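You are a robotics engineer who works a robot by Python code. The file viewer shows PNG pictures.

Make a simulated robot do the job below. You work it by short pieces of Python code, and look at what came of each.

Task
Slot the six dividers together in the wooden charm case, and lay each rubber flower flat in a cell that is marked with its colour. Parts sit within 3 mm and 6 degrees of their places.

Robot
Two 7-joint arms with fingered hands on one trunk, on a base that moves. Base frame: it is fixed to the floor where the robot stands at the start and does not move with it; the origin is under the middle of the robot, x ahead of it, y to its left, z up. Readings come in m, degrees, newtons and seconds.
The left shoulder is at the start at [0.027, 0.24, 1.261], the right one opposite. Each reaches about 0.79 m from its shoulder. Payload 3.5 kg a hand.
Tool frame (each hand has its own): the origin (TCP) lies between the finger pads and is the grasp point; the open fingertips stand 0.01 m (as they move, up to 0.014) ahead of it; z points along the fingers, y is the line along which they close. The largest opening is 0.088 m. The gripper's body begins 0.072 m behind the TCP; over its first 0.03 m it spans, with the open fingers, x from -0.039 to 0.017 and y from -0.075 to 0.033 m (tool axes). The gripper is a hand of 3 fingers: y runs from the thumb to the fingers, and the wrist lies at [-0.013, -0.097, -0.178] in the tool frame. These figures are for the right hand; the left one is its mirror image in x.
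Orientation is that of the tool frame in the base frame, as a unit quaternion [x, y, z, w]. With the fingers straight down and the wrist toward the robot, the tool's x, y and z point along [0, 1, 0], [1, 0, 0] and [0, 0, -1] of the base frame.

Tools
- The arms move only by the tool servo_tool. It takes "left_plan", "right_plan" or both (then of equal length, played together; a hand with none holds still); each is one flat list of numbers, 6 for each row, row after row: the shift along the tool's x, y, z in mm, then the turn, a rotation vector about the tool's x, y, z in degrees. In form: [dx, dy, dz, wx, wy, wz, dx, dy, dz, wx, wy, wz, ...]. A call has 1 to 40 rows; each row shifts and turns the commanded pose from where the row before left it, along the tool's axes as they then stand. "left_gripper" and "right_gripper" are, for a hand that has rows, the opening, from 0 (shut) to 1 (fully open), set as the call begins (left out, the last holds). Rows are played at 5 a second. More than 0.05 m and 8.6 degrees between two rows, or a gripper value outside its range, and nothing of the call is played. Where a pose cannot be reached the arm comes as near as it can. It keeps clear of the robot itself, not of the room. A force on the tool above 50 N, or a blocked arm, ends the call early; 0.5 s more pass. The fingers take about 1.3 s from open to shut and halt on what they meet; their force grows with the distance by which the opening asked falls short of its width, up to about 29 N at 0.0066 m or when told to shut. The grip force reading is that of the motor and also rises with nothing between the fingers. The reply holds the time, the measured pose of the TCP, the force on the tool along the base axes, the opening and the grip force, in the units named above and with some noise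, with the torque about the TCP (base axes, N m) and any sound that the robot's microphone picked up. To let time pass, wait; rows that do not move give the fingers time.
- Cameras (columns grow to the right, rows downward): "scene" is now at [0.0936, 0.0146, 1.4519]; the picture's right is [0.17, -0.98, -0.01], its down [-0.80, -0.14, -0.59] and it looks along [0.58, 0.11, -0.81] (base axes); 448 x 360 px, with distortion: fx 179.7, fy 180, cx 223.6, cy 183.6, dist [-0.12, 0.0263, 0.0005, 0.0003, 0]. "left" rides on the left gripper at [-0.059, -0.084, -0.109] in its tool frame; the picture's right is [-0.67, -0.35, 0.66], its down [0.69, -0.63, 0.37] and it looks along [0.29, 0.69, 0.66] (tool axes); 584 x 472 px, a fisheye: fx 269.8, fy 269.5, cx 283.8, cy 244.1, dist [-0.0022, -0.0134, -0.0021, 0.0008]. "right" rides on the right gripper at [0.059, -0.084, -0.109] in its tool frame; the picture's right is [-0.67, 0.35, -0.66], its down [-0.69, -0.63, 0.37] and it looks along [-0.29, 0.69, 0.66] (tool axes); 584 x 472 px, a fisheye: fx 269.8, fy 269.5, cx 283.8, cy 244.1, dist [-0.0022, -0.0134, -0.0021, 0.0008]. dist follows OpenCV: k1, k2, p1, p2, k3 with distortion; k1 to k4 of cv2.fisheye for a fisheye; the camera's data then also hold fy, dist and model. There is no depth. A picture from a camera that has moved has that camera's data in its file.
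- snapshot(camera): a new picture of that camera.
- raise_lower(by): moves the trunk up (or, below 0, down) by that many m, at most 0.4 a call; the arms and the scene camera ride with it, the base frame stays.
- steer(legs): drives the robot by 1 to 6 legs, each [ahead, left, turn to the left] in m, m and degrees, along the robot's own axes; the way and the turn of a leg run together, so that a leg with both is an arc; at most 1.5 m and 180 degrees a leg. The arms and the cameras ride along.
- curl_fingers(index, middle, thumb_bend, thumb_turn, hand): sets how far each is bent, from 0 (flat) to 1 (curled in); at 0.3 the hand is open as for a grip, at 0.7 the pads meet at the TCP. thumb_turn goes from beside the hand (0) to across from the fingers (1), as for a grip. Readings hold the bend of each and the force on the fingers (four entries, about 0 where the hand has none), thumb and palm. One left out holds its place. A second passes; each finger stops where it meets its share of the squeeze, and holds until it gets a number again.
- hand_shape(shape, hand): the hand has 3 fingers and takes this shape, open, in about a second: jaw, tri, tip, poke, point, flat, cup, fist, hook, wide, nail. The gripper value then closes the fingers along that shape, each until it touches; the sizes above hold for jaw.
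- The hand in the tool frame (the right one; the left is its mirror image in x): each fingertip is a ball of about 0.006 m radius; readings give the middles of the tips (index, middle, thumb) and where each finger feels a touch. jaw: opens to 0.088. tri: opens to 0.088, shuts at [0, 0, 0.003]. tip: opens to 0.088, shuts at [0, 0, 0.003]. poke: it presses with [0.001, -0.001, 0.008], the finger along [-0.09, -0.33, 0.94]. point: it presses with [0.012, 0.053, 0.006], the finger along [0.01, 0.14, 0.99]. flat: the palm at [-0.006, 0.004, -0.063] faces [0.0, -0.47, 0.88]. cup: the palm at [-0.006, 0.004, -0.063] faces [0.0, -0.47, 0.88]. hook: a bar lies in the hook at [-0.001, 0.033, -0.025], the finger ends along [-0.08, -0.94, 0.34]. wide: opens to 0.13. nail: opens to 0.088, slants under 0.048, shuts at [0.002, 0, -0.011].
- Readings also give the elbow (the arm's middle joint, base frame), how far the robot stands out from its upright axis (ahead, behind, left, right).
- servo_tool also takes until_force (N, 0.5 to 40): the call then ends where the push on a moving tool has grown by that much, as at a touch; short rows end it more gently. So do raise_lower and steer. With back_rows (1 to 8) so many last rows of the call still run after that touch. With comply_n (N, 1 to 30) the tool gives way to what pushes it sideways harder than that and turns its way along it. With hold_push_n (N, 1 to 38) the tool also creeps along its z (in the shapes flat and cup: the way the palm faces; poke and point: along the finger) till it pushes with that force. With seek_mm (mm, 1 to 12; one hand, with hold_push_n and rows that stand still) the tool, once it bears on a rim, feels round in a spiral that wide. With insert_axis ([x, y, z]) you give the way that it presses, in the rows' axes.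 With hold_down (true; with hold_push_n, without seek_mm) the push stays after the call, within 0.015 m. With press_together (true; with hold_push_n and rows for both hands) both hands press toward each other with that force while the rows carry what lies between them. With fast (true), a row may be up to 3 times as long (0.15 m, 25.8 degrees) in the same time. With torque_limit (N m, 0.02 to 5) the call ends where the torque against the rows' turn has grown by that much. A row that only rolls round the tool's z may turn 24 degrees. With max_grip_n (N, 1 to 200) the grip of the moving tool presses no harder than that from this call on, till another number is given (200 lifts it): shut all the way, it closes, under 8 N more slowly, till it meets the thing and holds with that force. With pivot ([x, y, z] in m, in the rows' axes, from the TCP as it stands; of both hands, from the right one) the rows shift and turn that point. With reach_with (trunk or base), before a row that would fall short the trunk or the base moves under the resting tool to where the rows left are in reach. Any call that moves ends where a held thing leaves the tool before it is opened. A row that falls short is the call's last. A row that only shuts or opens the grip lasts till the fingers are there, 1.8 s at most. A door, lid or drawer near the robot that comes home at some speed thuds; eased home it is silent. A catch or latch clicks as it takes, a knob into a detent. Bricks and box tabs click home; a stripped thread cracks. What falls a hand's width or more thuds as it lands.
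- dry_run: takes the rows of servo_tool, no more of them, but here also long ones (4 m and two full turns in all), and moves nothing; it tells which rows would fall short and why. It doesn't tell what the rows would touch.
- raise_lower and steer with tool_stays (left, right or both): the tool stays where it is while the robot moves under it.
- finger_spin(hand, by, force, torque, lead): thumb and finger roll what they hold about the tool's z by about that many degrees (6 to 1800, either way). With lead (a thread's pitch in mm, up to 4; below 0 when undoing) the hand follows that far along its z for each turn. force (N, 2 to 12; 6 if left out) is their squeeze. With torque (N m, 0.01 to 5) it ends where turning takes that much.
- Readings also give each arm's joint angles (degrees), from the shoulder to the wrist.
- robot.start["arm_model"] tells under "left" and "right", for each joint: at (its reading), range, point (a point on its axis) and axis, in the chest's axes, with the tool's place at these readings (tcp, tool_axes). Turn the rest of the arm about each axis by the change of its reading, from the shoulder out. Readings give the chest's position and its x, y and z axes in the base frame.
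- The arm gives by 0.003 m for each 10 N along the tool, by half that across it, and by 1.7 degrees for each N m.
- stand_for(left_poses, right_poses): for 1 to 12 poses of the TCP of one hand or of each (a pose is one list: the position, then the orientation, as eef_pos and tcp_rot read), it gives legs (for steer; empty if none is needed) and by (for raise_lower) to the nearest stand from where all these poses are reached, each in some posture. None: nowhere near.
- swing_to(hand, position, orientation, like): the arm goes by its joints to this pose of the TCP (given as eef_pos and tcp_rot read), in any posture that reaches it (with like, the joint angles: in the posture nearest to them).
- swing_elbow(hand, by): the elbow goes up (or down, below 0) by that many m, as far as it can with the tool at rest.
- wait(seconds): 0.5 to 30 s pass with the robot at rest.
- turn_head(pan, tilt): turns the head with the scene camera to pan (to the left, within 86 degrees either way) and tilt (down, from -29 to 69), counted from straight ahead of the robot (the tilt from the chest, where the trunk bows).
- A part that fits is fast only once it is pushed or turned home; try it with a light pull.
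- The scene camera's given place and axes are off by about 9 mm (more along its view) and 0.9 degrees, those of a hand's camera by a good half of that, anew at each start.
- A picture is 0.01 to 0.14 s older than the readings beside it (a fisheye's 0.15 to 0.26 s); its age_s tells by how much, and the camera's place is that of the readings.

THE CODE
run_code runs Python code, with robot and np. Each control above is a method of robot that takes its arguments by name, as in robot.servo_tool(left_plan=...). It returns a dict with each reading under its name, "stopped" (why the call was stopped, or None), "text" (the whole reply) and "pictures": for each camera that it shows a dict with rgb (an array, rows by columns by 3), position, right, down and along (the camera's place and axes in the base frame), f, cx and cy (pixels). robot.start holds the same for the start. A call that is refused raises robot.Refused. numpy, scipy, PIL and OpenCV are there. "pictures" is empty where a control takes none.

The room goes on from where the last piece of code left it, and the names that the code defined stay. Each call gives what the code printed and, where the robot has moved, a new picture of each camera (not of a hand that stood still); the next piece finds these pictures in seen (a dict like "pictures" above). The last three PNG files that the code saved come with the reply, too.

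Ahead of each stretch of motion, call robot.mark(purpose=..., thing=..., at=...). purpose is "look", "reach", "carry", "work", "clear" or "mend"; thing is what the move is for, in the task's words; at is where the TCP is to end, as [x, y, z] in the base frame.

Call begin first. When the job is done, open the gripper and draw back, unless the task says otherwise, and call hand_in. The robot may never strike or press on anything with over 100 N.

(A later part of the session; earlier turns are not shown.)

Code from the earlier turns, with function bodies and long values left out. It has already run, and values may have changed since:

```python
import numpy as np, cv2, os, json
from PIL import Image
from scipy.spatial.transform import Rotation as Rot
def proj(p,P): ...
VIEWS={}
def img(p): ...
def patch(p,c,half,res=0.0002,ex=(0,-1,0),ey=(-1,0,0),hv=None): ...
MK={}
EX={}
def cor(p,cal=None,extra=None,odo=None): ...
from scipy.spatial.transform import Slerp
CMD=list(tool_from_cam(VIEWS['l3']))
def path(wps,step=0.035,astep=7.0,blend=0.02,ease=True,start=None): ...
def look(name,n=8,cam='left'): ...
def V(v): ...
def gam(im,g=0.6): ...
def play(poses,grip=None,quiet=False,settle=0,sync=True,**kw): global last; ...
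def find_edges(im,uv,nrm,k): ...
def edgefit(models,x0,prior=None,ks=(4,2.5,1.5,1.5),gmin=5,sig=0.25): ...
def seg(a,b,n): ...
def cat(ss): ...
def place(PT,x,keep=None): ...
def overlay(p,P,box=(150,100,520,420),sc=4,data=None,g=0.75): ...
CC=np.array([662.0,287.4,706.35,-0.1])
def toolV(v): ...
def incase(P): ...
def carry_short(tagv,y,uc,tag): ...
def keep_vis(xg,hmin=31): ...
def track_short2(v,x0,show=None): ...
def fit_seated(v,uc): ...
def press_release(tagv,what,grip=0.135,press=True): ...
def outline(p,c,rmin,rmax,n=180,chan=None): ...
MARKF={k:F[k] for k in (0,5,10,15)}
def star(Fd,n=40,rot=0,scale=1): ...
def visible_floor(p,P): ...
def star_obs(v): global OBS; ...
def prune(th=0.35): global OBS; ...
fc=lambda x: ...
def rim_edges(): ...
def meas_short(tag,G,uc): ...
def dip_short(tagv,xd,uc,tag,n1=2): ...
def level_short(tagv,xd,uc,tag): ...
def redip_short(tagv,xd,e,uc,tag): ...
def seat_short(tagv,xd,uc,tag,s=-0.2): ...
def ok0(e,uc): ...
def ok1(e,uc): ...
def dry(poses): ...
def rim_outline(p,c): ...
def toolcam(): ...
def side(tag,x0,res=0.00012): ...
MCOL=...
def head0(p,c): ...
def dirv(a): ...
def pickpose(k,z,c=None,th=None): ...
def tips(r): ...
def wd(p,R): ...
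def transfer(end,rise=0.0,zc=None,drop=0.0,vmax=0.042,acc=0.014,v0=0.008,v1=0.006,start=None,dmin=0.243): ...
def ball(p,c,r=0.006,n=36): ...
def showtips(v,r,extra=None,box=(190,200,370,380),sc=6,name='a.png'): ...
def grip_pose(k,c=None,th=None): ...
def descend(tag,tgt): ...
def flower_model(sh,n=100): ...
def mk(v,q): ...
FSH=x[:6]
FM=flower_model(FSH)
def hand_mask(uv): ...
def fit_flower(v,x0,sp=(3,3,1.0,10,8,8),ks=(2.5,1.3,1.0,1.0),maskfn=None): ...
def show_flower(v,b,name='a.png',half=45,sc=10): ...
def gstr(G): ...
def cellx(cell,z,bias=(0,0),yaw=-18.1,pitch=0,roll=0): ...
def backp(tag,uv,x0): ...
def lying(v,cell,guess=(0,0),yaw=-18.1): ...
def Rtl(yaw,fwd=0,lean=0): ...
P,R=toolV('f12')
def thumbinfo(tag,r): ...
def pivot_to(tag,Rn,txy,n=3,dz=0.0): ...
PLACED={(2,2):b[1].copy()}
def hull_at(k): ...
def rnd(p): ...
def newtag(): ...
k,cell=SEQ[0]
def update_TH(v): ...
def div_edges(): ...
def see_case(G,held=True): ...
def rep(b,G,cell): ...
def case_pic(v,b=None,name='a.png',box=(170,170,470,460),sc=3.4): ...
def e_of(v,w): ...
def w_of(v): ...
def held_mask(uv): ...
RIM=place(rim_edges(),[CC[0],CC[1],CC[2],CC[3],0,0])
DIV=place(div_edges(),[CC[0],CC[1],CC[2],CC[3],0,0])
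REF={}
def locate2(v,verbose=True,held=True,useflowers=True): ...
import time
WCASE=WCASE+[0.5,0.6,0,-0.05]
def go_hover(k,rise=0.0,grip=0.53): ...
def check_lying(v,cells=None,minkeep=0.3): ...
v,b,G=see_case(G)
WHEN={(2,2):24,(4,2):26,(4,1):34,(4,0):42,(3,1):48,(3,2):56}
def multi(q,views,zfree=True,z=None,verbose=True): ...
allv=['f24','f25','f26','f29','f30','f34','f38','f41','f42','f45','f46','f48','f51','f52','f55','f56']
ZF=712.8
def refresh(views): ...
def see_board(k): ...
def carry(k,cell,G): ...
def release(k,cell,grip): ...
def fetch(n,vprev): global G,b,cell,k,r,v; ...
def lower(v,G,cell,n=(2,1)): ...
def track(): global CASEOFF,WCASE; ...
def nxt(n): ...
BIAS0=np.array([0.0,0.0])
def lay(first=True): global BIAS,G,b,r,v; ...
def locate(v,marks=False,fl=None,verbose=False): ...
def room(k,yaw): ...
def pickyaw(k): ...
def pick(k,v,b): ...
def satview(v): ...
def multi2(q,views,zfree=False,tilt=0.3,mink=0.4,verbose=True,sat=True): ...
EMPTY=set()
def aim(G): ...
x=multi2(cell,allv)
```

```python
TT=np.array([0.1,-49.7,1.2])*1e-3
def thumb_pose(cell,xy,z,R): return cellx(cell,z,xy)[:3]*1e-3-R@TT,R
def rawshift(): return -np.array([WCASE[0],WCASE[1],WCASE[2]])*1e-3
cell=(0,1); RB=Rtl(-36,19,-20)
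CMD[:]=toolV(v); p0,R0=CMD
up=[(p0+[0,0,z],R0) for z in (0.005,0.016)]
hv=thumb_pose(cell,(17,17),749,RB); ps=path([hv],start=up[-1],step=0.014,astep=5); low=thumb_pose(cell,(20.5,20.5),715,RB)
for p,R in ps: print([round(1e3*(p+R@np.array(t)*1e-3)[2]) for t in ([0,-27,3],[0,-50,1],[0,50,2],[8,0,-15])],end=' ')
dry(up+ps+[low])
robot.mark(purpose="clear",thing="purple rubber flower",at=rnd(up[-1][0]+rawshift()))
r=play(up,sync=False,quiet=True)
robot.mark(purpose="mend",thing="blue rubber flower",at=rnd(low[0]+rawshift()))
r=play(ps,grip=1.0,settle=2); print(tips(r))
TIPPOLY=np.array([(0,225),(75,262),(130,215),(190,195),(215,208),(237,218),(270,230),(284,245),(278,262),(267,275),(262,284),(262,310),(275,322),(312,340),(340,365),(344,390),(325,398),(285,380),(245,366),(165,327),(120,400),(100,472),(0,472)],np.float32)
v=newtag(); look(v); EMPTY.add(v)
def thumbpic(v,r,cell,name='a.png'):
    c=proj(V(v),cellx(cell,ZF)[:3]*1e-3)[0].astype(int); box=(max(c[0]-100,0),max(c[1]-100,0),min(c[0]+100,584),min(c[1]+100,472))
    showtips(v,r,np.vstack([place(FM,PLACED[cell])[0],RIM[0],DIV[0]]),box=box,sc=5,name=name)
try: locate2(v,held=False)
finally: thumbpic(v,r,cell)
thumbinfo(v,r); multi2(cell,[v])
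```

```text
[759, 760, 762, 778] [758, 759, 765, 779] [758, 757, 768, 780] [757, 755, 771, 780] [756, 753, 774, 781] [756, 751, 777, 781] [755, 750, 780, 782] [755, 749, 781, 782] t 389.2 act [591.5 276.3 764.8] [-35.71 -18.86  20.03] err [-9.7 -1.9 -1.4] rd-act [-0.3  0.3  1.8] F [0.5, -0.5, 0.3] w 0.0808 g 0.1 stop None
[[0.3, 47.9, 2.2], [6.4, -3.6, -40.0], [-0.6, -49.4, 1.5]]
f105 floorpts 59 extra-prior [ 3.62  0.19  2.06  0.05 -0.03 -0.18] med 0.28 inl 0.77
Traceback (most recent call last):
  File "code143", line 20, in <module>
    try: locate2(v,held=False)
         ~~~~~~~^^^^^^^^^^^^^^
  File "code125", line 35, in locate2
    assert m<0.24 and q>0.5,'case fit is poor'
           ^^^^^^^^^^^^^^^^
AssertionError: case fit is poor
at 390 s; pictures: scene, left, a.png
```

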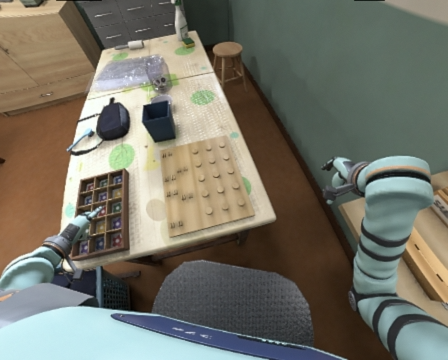

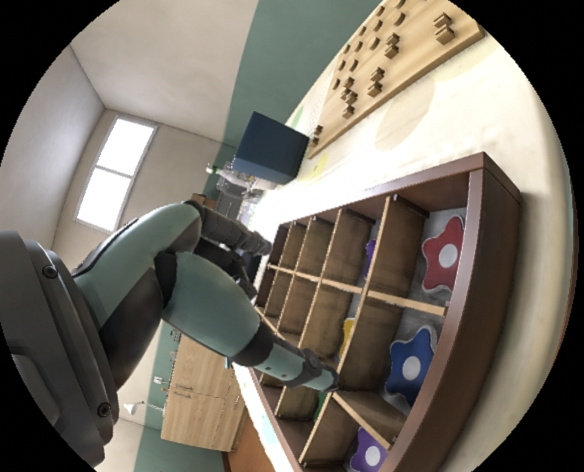

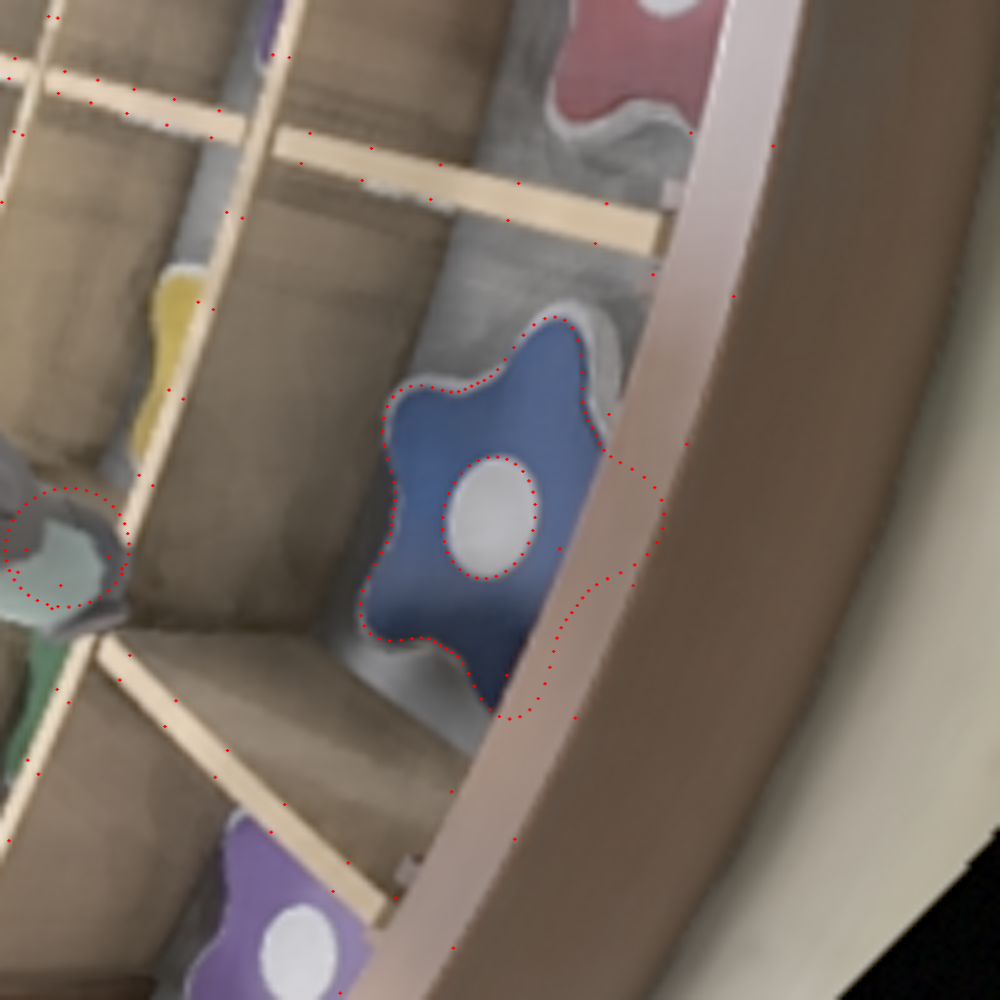

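```python
POLY_OPEN=TIPPOLY.copy()
POLY_PINCH=np.array([(0,225),(75,262),(130,215),(190,195),(215,208),(237,220),(270,244),(289,264),(288,281),(277,286),(267,283),(257,284),(257,297),(252,302),(259,315),(268,321),(288,323),(298,320),(312,322),(324,336),(325,351),(308,359),(280,367),(245,367),(165,327),(120,400),(100,472),(0,472)],np.float32)
# parameters: near/far/right/left outer & inner rim, rim height, 2 long + 4 short divider places, half thickness, height
g0=np.array([-149.45,149.45,-92.15,92.15,-141.75,141.75,-84.45,84.45,30.6,-28.65,28.65,-85.95,-28.65,28.65,85.95,1.55,29.7])
def geo(g):
    ss=[]
    for i in (0,1,4,5): ss.append(seg([g[i],-78,g[8]],[g[i],78,g[8]],16))
    for i in (2,3,6,7): ss.append(seg([-135,g[i],g[8]],[135,g[i],g[8]],24))
    for e in (-g[15],g[15]):
        for i in range(5):
            for vv in g[9:11]: ss.append(seg([(i-2)*57.3-19,vv+e,g[16]],[(i-2)*57.3+19,vv+e,g[16]],4))
        for u in g[11:15]:
            for j in (-1,0,1): ss.append(seg([u+e,j*57.3-19,g[16]],[u+e,j*57.3+19,g[16]],4))
    return place(cat(ss),[CC[0],CC[1],CC[2],CC[3],0,0])
TIPPOLY=POLY_PINCH
cv_=['f5','f24','f29','f38','f45','f51','f56','f59','f61','f64','f67','f70','f72','f75','f80','f91']
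P0=geo(g0)[0]; ms=[]
for a in cv_:
    p=V(a); uv=proj(p,P0); kp=~hand_mask(uv)&~held_mask(uv)&(np.hypot(uv[:,0]-283.8,uv[:,1]-244.1)<275)&(np.linalg.norm(P0-p['position'],axis=1)<0.22)
    ms.append((p,lambda g,kp=kp:tuple(z[kp] for z in geo(g))))
t0=time.time(); GEO,sd,med,_=edgefit(ms,g0,prior=lambda g:(g-g0)/1.0,ks=(2.5,1.5,1.2),gmin=8); print((GEO-g0).round(2),sd.round(2),med,time.time()-t0)
TIPPOLY=POLY_OPEN
```

```text
[ 0.46 -0.15 -0.17  0.18 -0.06  0.83 -0.4   0.36 -0.4  -0.14 -0.01  0.24  0.14  0.31  0.16 -0.01  0.01] [0.03 0.07 0.03 0.02 0.03 0.06 0.03 0.03 0.04 0.01 0.01 0.01 0.02 0.02 0.03 0.01 0.02] 0.14216231759312406 19.819557666778564
at 390 s; pictures: none, as the robot has not moved
```

```python
GP,GT=geo(GEO)
def locate3(v,held=False,verbose=True,skip=()):
    e0=e_of(v,WCASE); p0=cor(VIEWS[v],extra=EX.get(v,e0))
    def free(P):
        uv=proj(p0,P); return ~hand_mask(uv)&~(held_mask(uv)&held)&(np.hypot(uv[:,0]-283.8,uv[:,1]-244.1)<280)&(uv[:,1]<464)
    Ps,Ts=star(MARKF); n=int(v[1:]); parts=[(Ps*1e-3+MK[q],Ts) for q in MK if WHEN[q]>n]+[place(flower_model(FSH,50),REF[q]) for q in REF if WHEN[q]<n and q not in skip]
    PP=np.concatenate([a for a,_ in parts]); T_=np.concatenate([a for _,a in parts]); keep=visible_floor(p0,PP)&free(PP); PP,T_=PP[keep],T_[keep]
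    kg=free(GP)&(np.linalg.norm(GP-p0['position'],axis=1)<0.27)
    P=np.vstack([GP[kg],PP]); Tn=np.vstack([GT[kg],T_])
    pf=lambda e:cor(VIEWS[v],extra=e); pr=lambda e:(e-e0)/np.array([1.5]*3+[.2]*3)
    def score(e,tol):
        p=pf(e); uv=proj(p,P); t=proj(p,P+Tn*1e-4)-uv; t/=np.linalg.norm(t,axis=1)[:,None]
        off,g=find_edges(img(p),uv,np.stack([-t[:,1],t[:,0]],1),2.0); return ((np.abs(off)<tol)&(g>6)).mean()
    st=[e0+np.array([a,b_,c,0,0,0]) for a in (-3,-1.5,0,1.5,3,4.5) for b_ in (-3,-1.5,0,1.5,3) for c in (-2,-1,0,1,2)]
    st.sort(key=lambda e:-score(e,1.0)); best=None
    for s in st[:4]+([EX[v]] if v in EX else []):
        e,sd,m,data=edgefit([(pf,lambda e:(P,Tn))],s,prior=pr,ks=(2.5,1.5,1.2),sig=0.35,gmin=8); q=score(e,0.5)
        if best is None or q>best[0]: best=(q,e,m,sd)
    q,e,m,sd=best; EX[v]=e
    if verbose: print(v,'pts',kg.sum(),len(PP),'extra-prior',(e-e0).round(2),'sd',sd[:3].round(2),'med %.2f inl %.2f'%(m,q))
    assert m<0.26 and q>0.6,'case fit is poor'
RIM=(GP[:160],GT[:160]); DIV=(GP[160:],GT[160:]); REF.pop((2,0),None)
TIPPOLY=POLY_PINCH
for a in ('f99','f104'): locate3(a); multi2((0,1),[a]); multi2((0,0),[a])
locate3('f72'); multi2((2,0),['f72'])
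TIPPOLY=POLY_OPEN
locate3(v); thumbinfo(v,r); multi2(cell,[v],sat=False); multi2(cell,[v]); multi2((0,0),[v]); thumbpic(v,r,cell)
```

```text
f99 pts 113 141 extra-prior [ 0.23 -0.61 -1.26  0.16 -0.2   0.04] sd [0.12 0.24 0.16] med 0.19 inl 0.89
(0, 1) blue off (1.93 2.03) = 2.80  z 712.80 yaw 0.6 tilt -2.2 -0.1 med 0.15 ['f99']
f104 pts 108 111 extra-prior [-0.38 -0.49  0.33 -0.01 -0.03  0.06] sd [0.15 0.26 0.25] med 0.18 inl 0.84
(0, 1) blue off (1.76 2.00) = 2.67  z 712.80 yaw 1.1 tilt -2.3 0.1 med 0.13 ['f104']
(0, 0) purple off (-0.17 -0.89) = 0.90  z 712.80 yaw -0.7 tilt -2.0 -0.0 med 0.12 ['f104']
f72 pts 198 407 extra-prior [-0.87  0.78  0.22 -0.06  0.12  0.14] sd [0.08 0.09 0.07] med 0.14 inl 0.93
(2, 0) yellow off (-1.87 -1.84) = 2.62  z 712.80 yaw 1.1 tilt -0.2 -0.2 med 0.11 ['f72']
f105 pts 167 84 extra-prior [ 3.9   0.27  1.99  0.03 -0.03 -0.22] sd [0.07 0.12 0.12] med 0.23 inl 0.73
thumb [ 20.   15.2 748.6] forces [0.0, 0.0, 0.0, 0.0, 0.0, 0.1] [-0.01, -0.68, 0.42]
(0, 1) blue off (1.84 1.80) = 2.57  z 712.80 yaw 1.5 tilt -0.7 2.8 med 0.18 ['f105']
(0, 1) blue off (1.55 1.88) = 2.43  z 712.80 yaw 0.4 tilt -2.0 -0.0 med 0.24 ['f105']
at 390 s; pictures: a.png
```

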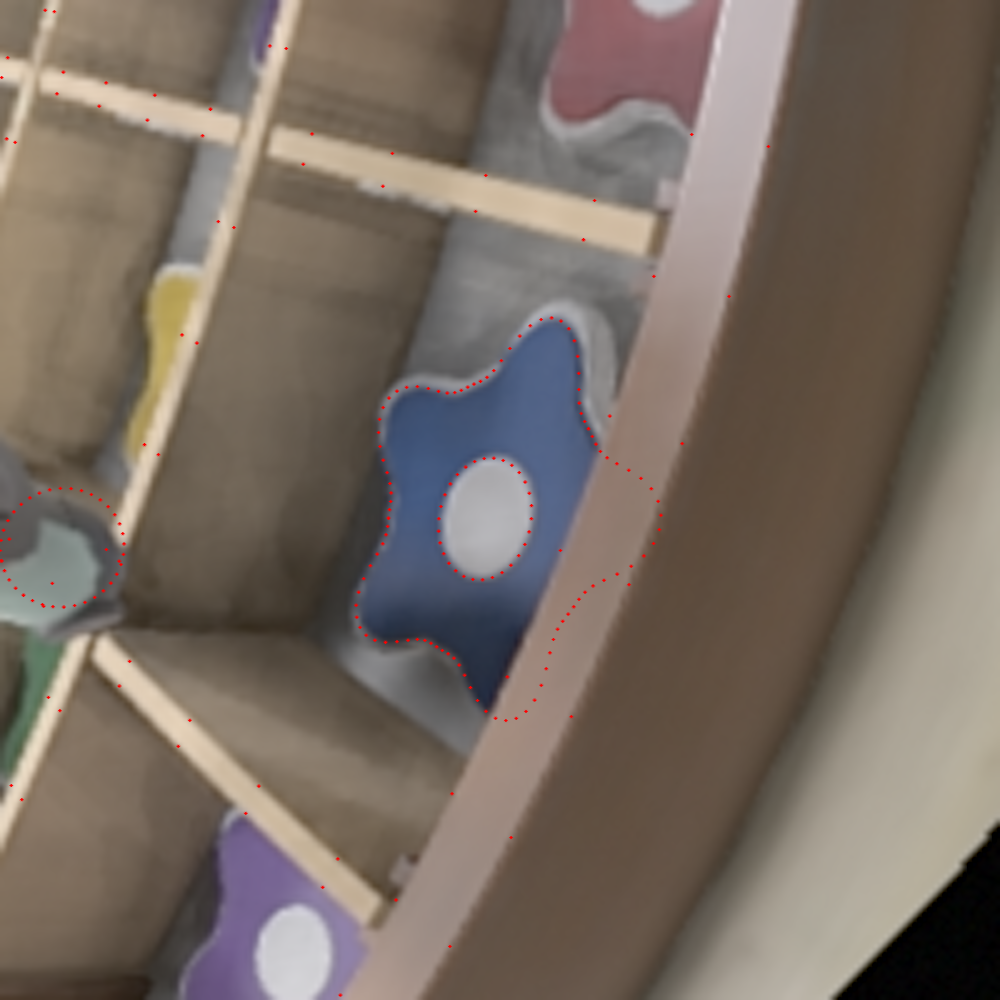

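```python
CMD[:]=toolV(v); WCASE=0.3*WCASE+0.7*w_of(v)
ps=[thumb_pose(cell,xy,z,RB) for xy,z in (((18,17),744),((18,18),738),((19,19),732),((20,20.2),726),((20.6,20.9),721),((20.7,21),717.5),((20.7,21),714.8))]
r=play(ps,until_force=2.0)
v=newtag(); look(v); EMPTY.add(v)
try: locate3(v)
finally: thumbpic(v,r,cell)
thumbinfo(v,r); P,R=toolV(v); print('nominal thumb',((P+R@TT)*1e3-cellx(cell,0)[:3]).round(1)); multi2(cell,[v],sat=False)
```

```text
t 394.2 act [593.2 281.8 733.4] [-35.16 -18.85  20.02] err [-11.7  -0.4   1.4] rd-act [-0.9 -0.5  0.6] F [0.9, -1.7, -0.7] w 0.0845 g 0.1 stop stopped in row 7 (left hand): the force on the tool changed by as much as was asked; the commanded pose now lies on the row's line, as far along as the tool got
    ["stopped in row 7 (left hand): the force on the tool changed by as much as was asked; the commanded pose now lies on the row's line, as far along as the tool got"]
f106 pts 145 16 extra-prior [ 0.42 -0.94 -0.97  0.04 -0.12 -0.13] sd [0.09 0.12 0.13] med 0.35 inl 0.56
Traceback (most recent call last):
  File "code146", line 6, in <module>
    try: locate3(v)
         ~~~~~~~^^^
  File "code145", line 22, in locate3
    assert m<0.26 and q>0.6,'case fit is poor'
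           ^^^^^^^^^^^^^^^^
AssertionError: case fit is poor
at 394 s; pictures: scene, left, a.png
```

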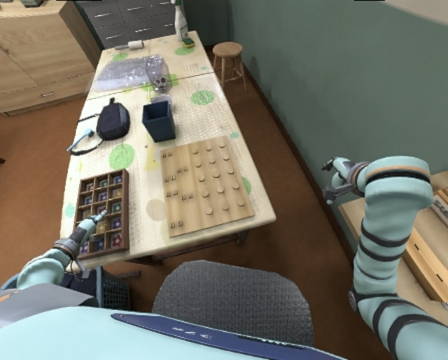

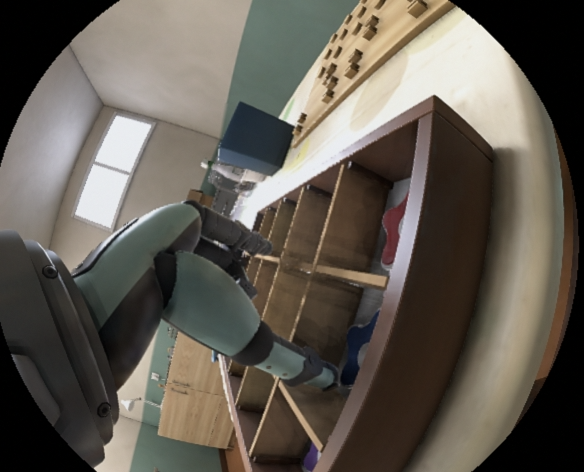

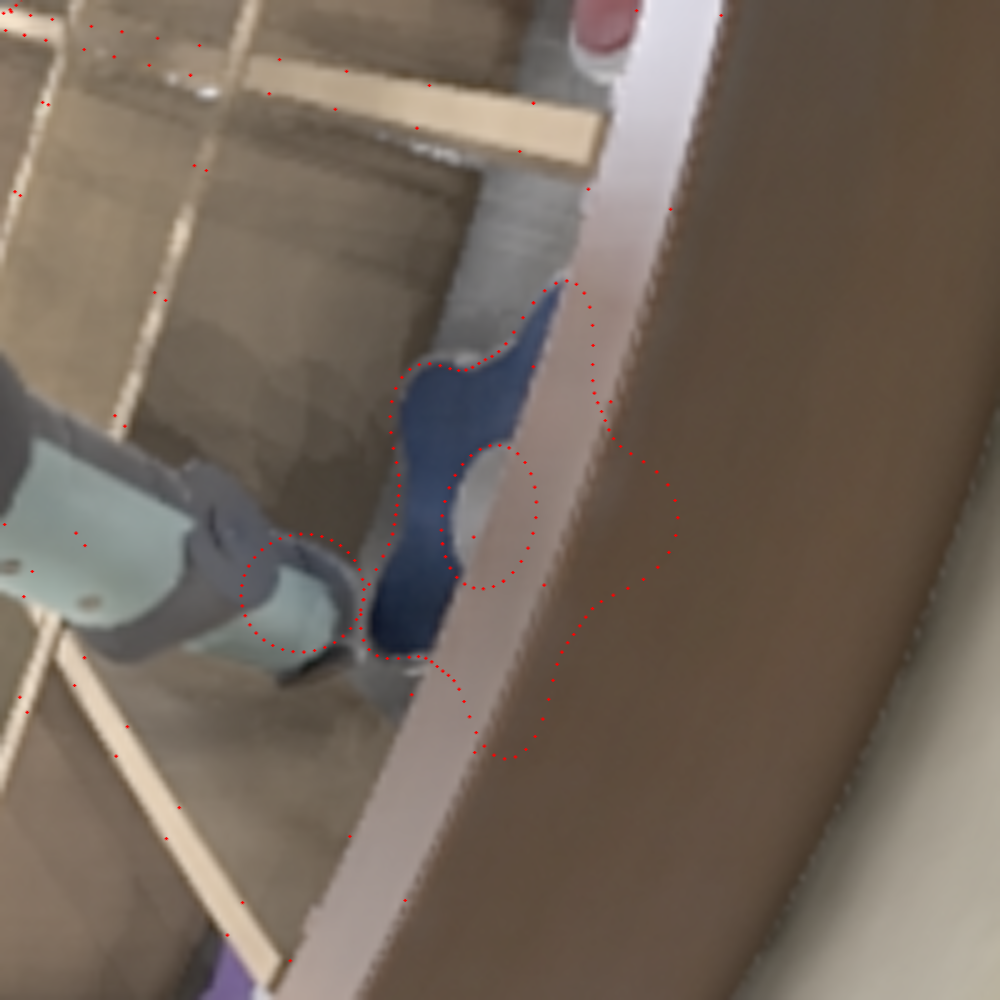

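```python
def locate_low(v,verbose=True):
    e0=e_of(v,WCASE); p0=cor(VIEWS[v],extra=EX.get(v,e0)); uv=proj(p0,GP)
    kg=~hand_mask(uv)&(np.hypot(uv[:,0]-283.8,uv[:,1]-244.1)<280)&(uv[:,1]<464); d=np.linalg.norm(GP-p0['position'],axis=1); Q=incase(GP)
    kg&=np.where(np.arange(len(GP))<160,d<0.25,Q[:,0]<-88)
    PP,T_=place(FM,REF[(0,2)]); k2=visible_floor(p0,PP)
    P=np.vstack([GP[kg],PP[k2]]); Tn=np.vstack([GT[kg],T_[k2]])
    pf=lambda e:cor(VIEWS[v],extra=e); pr=lambda e:(e-e0)/np.array([1.2]*3+[.12]*3)
    e,sd,m,data=edgefit([(pf,lambda e:(P,Tn))],EX.get(v,e0),prior=pr,ks=(4,2.5,1.5),sig=0.4,gmin=10); EX[v]=e
    print(v,len(P),(e-e0).round(2),sd.round(2),round(m,2)); return P,data
P_,data=locate_low(v); thumbinfo(v,r); P,R=toolV(v); print('nominal thumb',((P+R@TT)*1e3-cellx(cell,0)[:3]).round(1)); multi2(cell,[v],sat=False,mink=0.15)
Image.fromarray(overlay(V(v),np.vstack([P_,place(FM,PLACED[cell])[0]]),(220,80,480,472),3,data[0],g=0.6)).save('a.png')
```

```text
f106 118 [ 0.44 -0.82 -0.82  0.06 -0.   -0.22] [0.09 0.15 0.13 0.05 0.05 0.07] 0.31
thumb [ 21.9  18.5 715. ] forces [0.0, 0.0, 0.1, 0.1, 1.1, 0.1] None
touch [ 18.8  27.1 711.1] [0.0034, -0.0569, 0.0055]
nominal thumb [ 20.9  19.9 716.2]
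(0, 1) blue off (0.55 0.96) = 1.10  z 712.80 yaw 2.1 tilt -0.3 2.1 med 0.13 ['f106']
at 394 s; pictures: a.png
```

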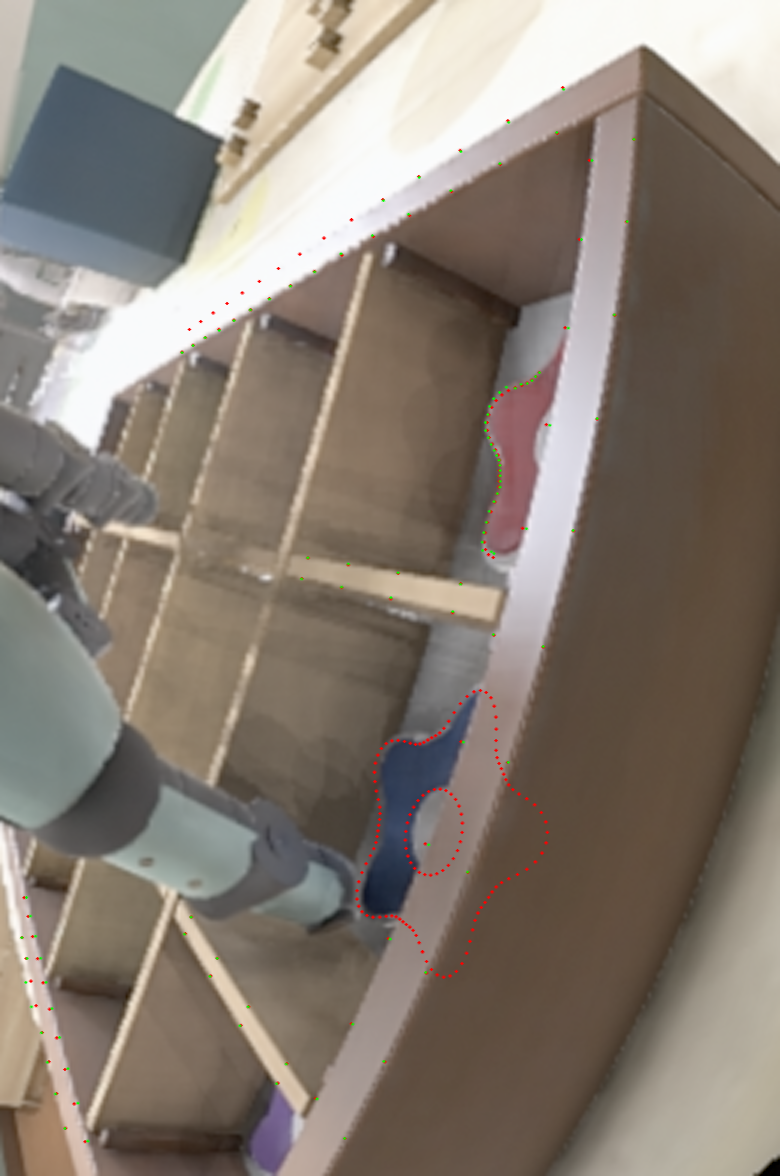

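```python
PLACED[cell]=multi2(cell,[v],sat=False,mink=0.15,verbose=False); WHEN[cell]=int(v[1:])
CMD[:]=toolV(v); p0,R0=CMD
up=[(p0+np.array(d)*1e-3,R0) for d in ((-0.1,-0.4,4),(-1.5,-2,13),(-3,-3.5,24),(-2,-2.5,35))]
robot.mark(purpose="clear",thing="blue rubber flower",at=rnd(up[-1][0]+rawshift()))
cell=(2,0); RY=Rtl(-54,19,20)
# carry the thumb's tip level while the hand rolls over
t0_=up[-1][0]+R0@TT; t1_=cellx(cell,750,(-16.5,-17))[:3]*1e-3; sl=Slerp([0,1],Rot.from_matrix([R0,RY]))
ss=np.cumsum([0.5,1,1,1,1,1,1,0.8,0.4]); ss/=ss[-1]
ps=[(t0_+(t1_-t0_)*s+[0,0,0.004*np.sin(np.pi*s)]-sl(s).as_matrix()@TT,sl(s).as_matrix()) for s in ss]
low=thumb_pose(cell,(-19.3,-20),715,RY); dry(up+ps+[low])
print('index',(low[0]+RY@np.array([0,48,2.2])*1e-3)*1e3-cellx(cell,0)[:3],'middle',[((low[0]+RY@np.array(t)*1e-3)*1e3-cellx(cell,0)[:3]).round() for t in ([8,0,-14],[14,0,-18],[11,27,-14])])
r=play(up,sync=False,quiet=True)
robot.mark(purpose="mend",thing="yellow rubber flower",at=rnd(low[0]+rawshift()))
r=play(ps,settle=2); print(tips(r))
v=newtag(); look(v); EMPTY.add(v)
try: locate3(v)
finally: thumbpic(v,r,cell)
thumbinfo(v,r); P,R=toolV(v); print('nominal thumb',((P+R@TT)*1e3-cellx(cell,0)[:3]).round(1))
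for q in PLACED: multi2(q,[v])
```

```text
index [ 34.81849075 -95.22946171 745.9518505 ] middle [array([ 16., -48., 742.]), array([ 22., -43., 744.]), array([ 34., -67., 750.])]
t 397.9 act [659.3 294.9 768.2] [-53.18 -19.52 -19.89] err [-13.2   3.2   0.9] rd-act [-1.3  0.9 -0.1] F [-0.1, 0.4, -0.8] w 0.0798 g 0.0 stop None
[[0.3, 47.9, 2.2], [6.4, -3.6, -40.0], [0.1, -50.0, 1.6]]
f107 pts 218 402 extra-prior [ 0.79 -2.96 -0.12  0.11  0.11 -0.09] sd [0.08 0.09 0.09] med 0.20 inl 0.84
thumb [-17.7 -16.9 750.2] forces [0.0, 0.2, 0.0, 0.0, 0.0, 0.1] [-0.02, 0.21, -0.17]
nominal thumb [-17.5 -16.9 750.7]
(2, 2) green off (1.57 1.54) = 2.21  z 712.80 yaw -2.5 tilt -0.1 0.3 med 0.11 ['f107']
(3, 0) blue off (0.32 -1.52) = 1.55  z 712.80 yaw -0.0 tilt -0.9 0.4 med 0.10 ['f107']
(2, 1) red off (1.09 0.16) = 1.10  z 712.80 yaw 0.7 tilt -0.1 -0.4 med 0.14 ['f107']
(2, 0) yellow off (-1.87 -1.90) = 2.67  z 712.80 yaw 0.4 tilt -0.1 0.2 med 0.11 ['f107']
(1, 0) green off (0.46 -1.02) = 1.12  z 712.80 yaw 0.8 tilt 1.3 2.4 med 0.16 ['f107']
(1, 2) purple off (-0.54 0.78) = 0.95  z 712.80 yaw 0.1 tilt -0.1 0.0 med 0.09 ['f107']
(0, 2) red off (-1.04 0.82) = 1.32  z 712.80 yaw 0.8 tilt 0.1 0.1 med 0.13 ['f107']
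(1, 1) yellow off (-0.58 1.87) = 1.95  z 712.80 yaw -0.7 tilt -0.0 -0.1 med 0.13 ['f107']
(0, 1) blue off (1.05 1.46) = 1.80  z 712.80 yaw 1.4 tilt -0.2 -0.2 med 0.13 ['f107']
at 399 s; pictures: scene, left, a.png
```

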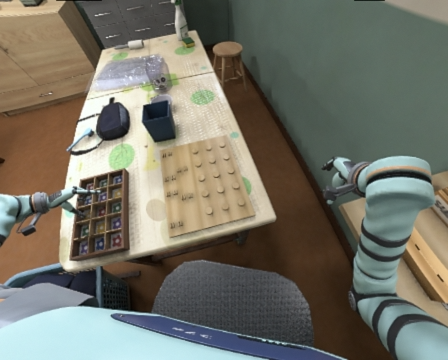

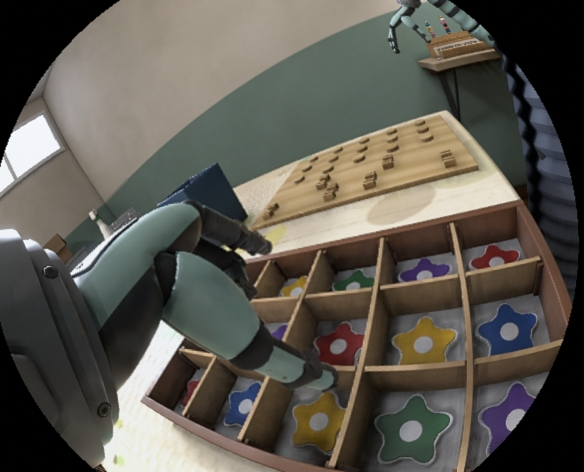

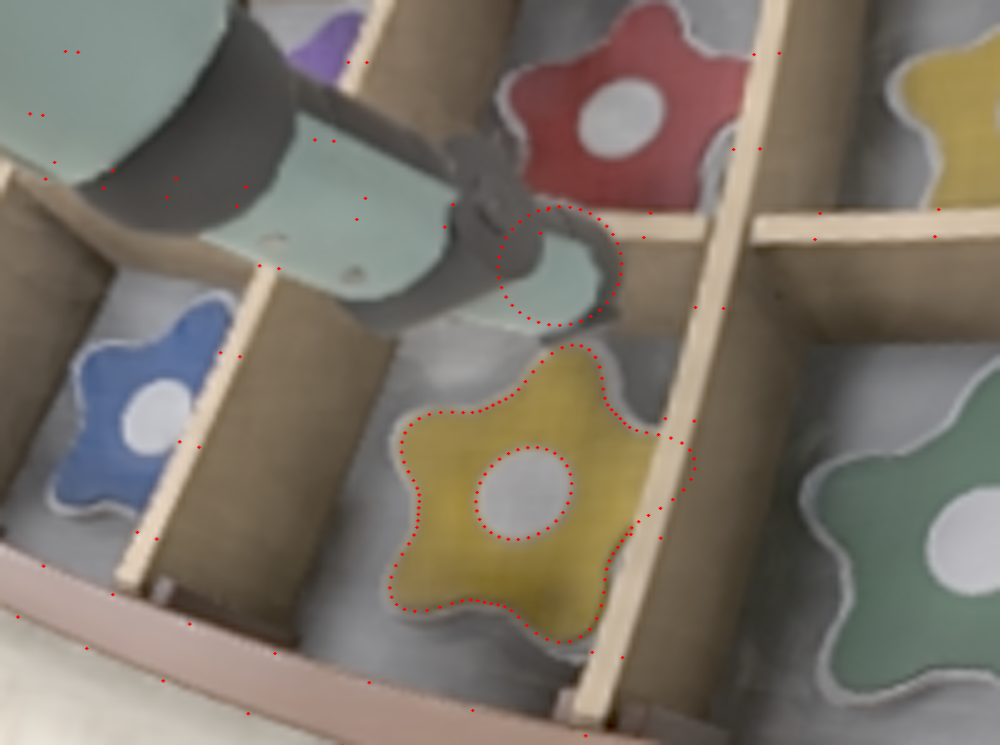

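```python
PLACED[(0,1)]=multi2((0,1),[v],verbose=False); REF[(0,1)]=np.concatenate([PLACED[(0,1)][:4],[0,0]])
CMD[:]=toolV(v); WCASE=0.3*WCASE+0.7*w_of(v)
ps=[thumb_pose(cell,xy,z,RY) for xy,z in (((-17.3,-17.2),745),((-17.7,-17.8),739),((-18.3,-18.5),733),((-19,-19.2),727),((-19.4,-19.7),722),((-19.4,-19.7),718),((-19.4,-19.7),715.3))]
r=play(ps,until_force=2.0)
v=newtag(); look(v); EMPTY.add(v)
try: locate3(v)
finally: thumbpic(v,r,cell)
thumbinfo(v,r); P,R=toolV(v); print('nominal thumb',((P+R@TT)*1e3-cellx(cell,0)[:3]).round(1)); x=multi2(cell,[v],mink=0.25)
```

```text
t 402.6 act [656.9 291.8 732.5] [-53.5  -19.07 -20.36] err [-12.8   2.8  -0.1] rd-act [2.  0.2 0.5] F [-0.3, 0.8, 0.3] w 0.0798 g 0.1 stop None
f108 pts 176 319 extra-prior [ 1.13 -0.58 -0.4   0.19  0.06  0.03] sd [0.07 0.06 0.07] med 0.20 inl 0.81
thumb [-19.2 -19.1 714.7] forces [0.1, 0.1, 0.0, 0.1, 0.0, 0.1] None
nominal thumb [-19.  -19.1 715.2]
(2, 0) yellow off (-1.16 -1.14) = 1.63  z 712.80 yaw -0.9 tilt -0.6 0.3 med 0.09 ['f108']
at 403 s; pictures: scene, left, a.png
```

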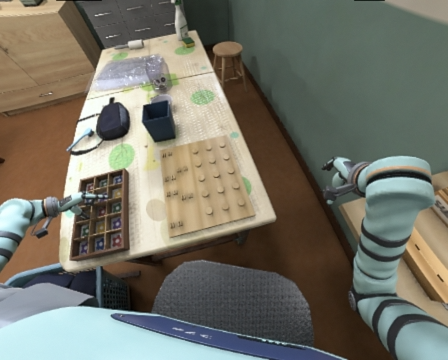

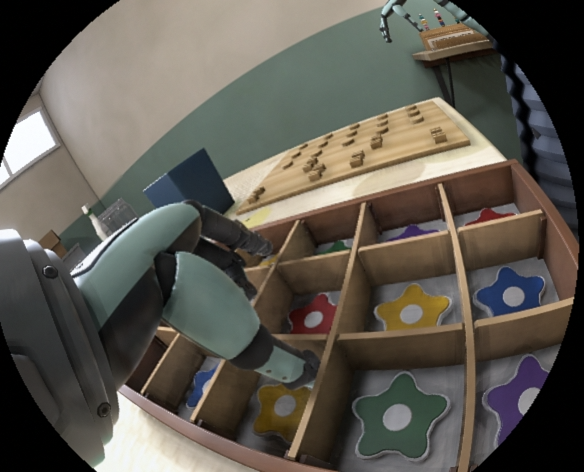

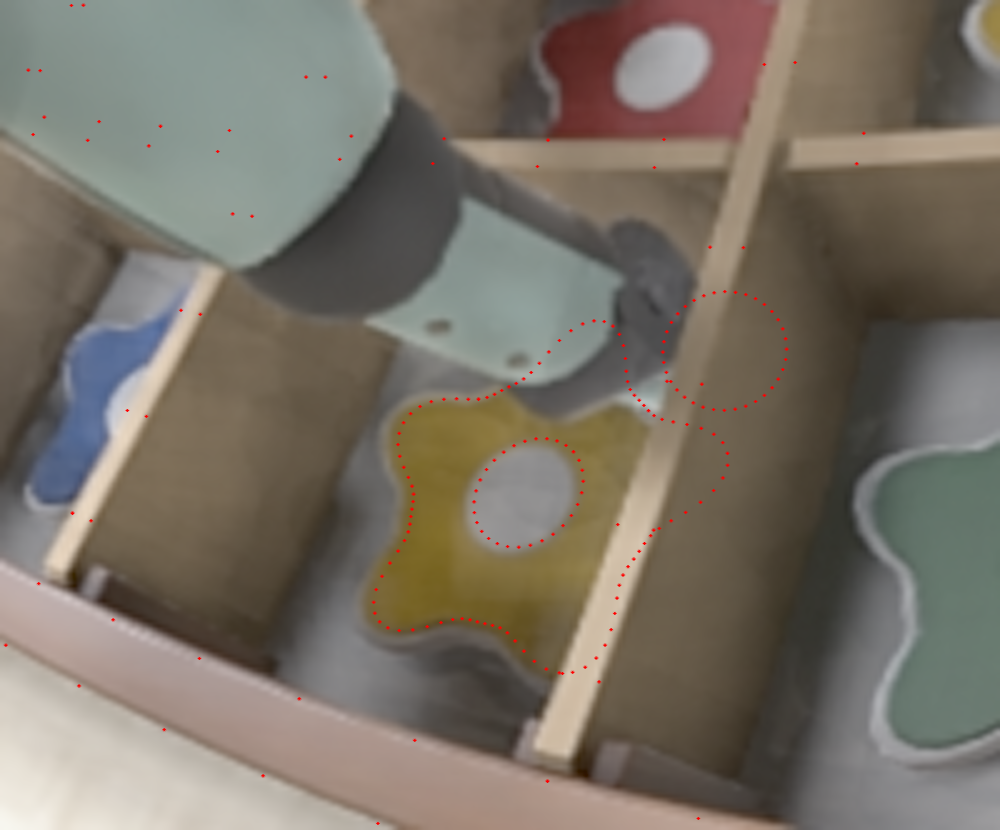

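```python
PLACED[cell]=x; WHEN[cell]=int(v[1:])
pc=V(v); Pc,Rc=toolV(v); cpos=Rc.T@(pc['position']-Pc); cax=np.array([pc['right'],pc['down'],pc['along']])@Rc
def camat(P,R):
    q=dict(pc); q['position']=P+R@cpos; q['right'],q['down'],q['along']=cax@R.T; return q
pts={q:place(flower_model(FSH,20),PLACED[q])[0][:20] for q in PLACED}; AP=np.vstack(list(pts.values()))
res=[]
for yaw in (-30,-45,-60):
  for fwd in (0,-12,10):
    for lean in (0,12,24):
      R=Rtl(yaw,fwd,lean)
      for X in (0.62,0.66,0.70,0.74,0.78):
        for Y in (0.24,0.28,0.32,0.36):
          for Z in (0.84,):
            P=np.array([X,Y,Z])
            if wd(P,R)<0.25: continue
            vis=visible_floor(camat(P,R),AP).reshape(15,20).mean(1); res.append((vis.min()+vis.mean(),vis.min(),vis.mean(),yaw,fwd,lean,X,Y,Z))
res.sort(reverse=True)
for a in res[:12]: print(np.round(a,2).tolist())
print(Pc)
```

```text
[1.74, 0.8, 0.94, -60.0, -12.0, 0.0, 0.74, 0.32, 0.84]
[1.67, 0.75, 0.92, -30.0, -12.0, 12.0, 0.74, 0.36, 0.84]
[1.66, 0.75, 0.91, -30.0, -12.0, 12.0, 0.7, 0.36, 0.84]
[1.63, 0.7, 0.93, -30.0, -12.0, 0.0, 0.7, 0.32, 0.84]
[1.62, 0.7, 0.92, -30.0, -12.0, 0.0, 0.7, 0.36, 0.84]
[1.6, 0.7, 0.9, -45.0, -12.0, 12.0, 0.74, 0.36, 0.84]
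[1.6, 0.7, 0.9, -45.0, -12.0, 0.0, 0.74, 0.36, 0.84]
[1.59, 0.7, 0.89, -60.0, -12.0, 0.0, 0.74, 0.36, 0.84]
[1.54, 0.6, 0.94, -45.0, -12.0, 0.0, 0.74, 0.32, 0.84]
[1.54, 0.65, 0.89, -30.0, -12.0, 24.0, 0.74, 0.36, 0.84]
[1.52, 0.65, 0.87, -60.0, -12.0, 12.0, 0.74, 0.36, 0.84]
[1.5, 0.65, 0.85, -45.0, -12.0, 24.0, 0.74, 0.36, 0.84]
[0.67003938 0.28952489 0.73233658]
at 403 s; pictures: none, as the robot has not moved
```

```python
CMD[:]=toolV(v); p0,R0=CMD
up=[(p0+np.array(d)*1e-3,R0) for d in ((0,0,4),(1.5,1.5,13),(4,3.5,25),(7,6,40))]
end=(np.array([0.735,0.32,0.845]),Rtl(-58,-12,0)); ps=path([end],start=up[-1],step=0.022,astep=6); dry(up+ps)
print([round(1e3*min((p+R@np.array(t)*1e-3)[2] for t in ([0,-50,9],[0,50,9]))) for p,R in ps])
robot.mark(purpose="clear",thing="wooden charm case",at=rnd(end[0]+rawshift()))
r=play(up+ps,grip=1.0,settle=2)
v=newtag(); look(v,n=16); EMPTY.add(v)
Image.fromarray(gam(cv2.resize(img(V(v)),None,fx=2.4,fy=2.4,interpolation=cv2.INTER_CUBIC),0.7)).save('a.png')
locate3(v)
for q in sorted(PLACED): multi2(q,[v],tilt=3)
im,_=patch(V(v),np.array([CC[0],CC[1],ZF])*1e-3,0.17,0.00025,ex=(1,0,0),ey=(0,-1,0),hv=0.11); im=gam(im,0.7).copy()
for q in MK:
    c=(int(680+(MK[q][0]*1e3-CC[0])*4),int(440-(MK[q][1]*1e3-CC[1])*4)); cv2.circle(im,c,12,(0,0,0),1,cv2.LINE_AA); cv2.putText(im,MCOL[q],(c[0]-30,c[1]+45),0,0.6,(255,255,255),1,cv2.LINE_AA)
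Image.fromarray(im).save('b.png')
```

```text
[756, 770, 784, 798, 810, 817, 823, 826]
t 408.3 act [722.7 324.1 844.4] [-57.31  11.71   0.17] err [-12.3   4.1  -0.6] rd-act [-0.   0.2 -0.2] F [0.2, 0.5, -0.1] w 0.0798 g 0.1 stop None
f109 pts 178 995 extra-prior [ 1.72  0.15 -0.89  0.11  0.07  0.12] sd [0.2  0.29 0.1 ] med 0.21 inl 0.85
(0, 0) purple off (-0.47 -1.15) = 1.24  z 712.80 yaw -1.0 tilt -0.3 0.4 med 0.12 ['f109']
(0, 1) blue off (0.78 1.35) = 1.56  z 712.80 yaw 0.9 tilt 0.3 2.1 med 0.13 ['f109']
(0, 2) red off (-1.33 0.75) = 1.52  z 712.80 yaw 1.3 tilt -0.5 2.0 med 0.11 ['f109']
(1, 0) green off (0.01 -0.74) = 0.74  z 712.80 yaw 0.5 tilt -5.8 1.2 med 0.16 ['f109']
(1, 1) yellow off (-0.76 1.86) = 2.01  z 712.80 yaw -0.7 tilt -0.5 1.9 med 0.09 ['f109']
(1, 2) purple off (-0.60 0.83) = 1.03  z 712.80 yaw -0.1 tilt -0.0 1.5 med 0.10 ['f109']
(2, 0) yellow off (-1.18 -1.04) = 1.57  z 712.80 yaw -0.4 tilt 3.0 -0.8 med 0.07 ['f109']
(2, 1) red off (0.91 0.12) = 0.92  z 712.80 yaw 0.4 tilt 1.6 2.5 med 0.13 ['f109']
(2, 2) green off (1.36 1.58) = 2.09  z 712.80 yaw -2.3 tilt 1.3 4.7 med 0.15 ['f109']
(3, 0) blue off (0.04 -1.35) = 1.35  z 712.80 yaw -0.1 tilt 1.1 -0.6 med 0.14 ['f109']
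(3, 1) purple off (-0.35 0.13) = 0.37  z 712.80 yaw -2.5 tilt 1.1 2.7 med 0.10 ['f109']
(3, 2) yellow off (0.52 -0.74) = 0.90  z 712.80 yaw 0.3 tilt 1.2 1.6 med 0.12 ['f109']
(4, 0) red off (-0.08 -0.38) = 0.39  z 712.80 yaw 0.2 tilt 3.6 2.7 med 0.12 ['f109']
(4, 1) green off (0.65 0.24) = 0.69  z 712.80 yaw -0.8 tilt 2.4 2.5 med 0.18 ['f109']
(4, 2) blue off (2.17 -0.74) = 2.30  z 712.80 yaw 1.1 tilt 0.0 1.5 med 0.10 ['f109']
at 410 s; pictures: scene, left, a.png, b.png
```

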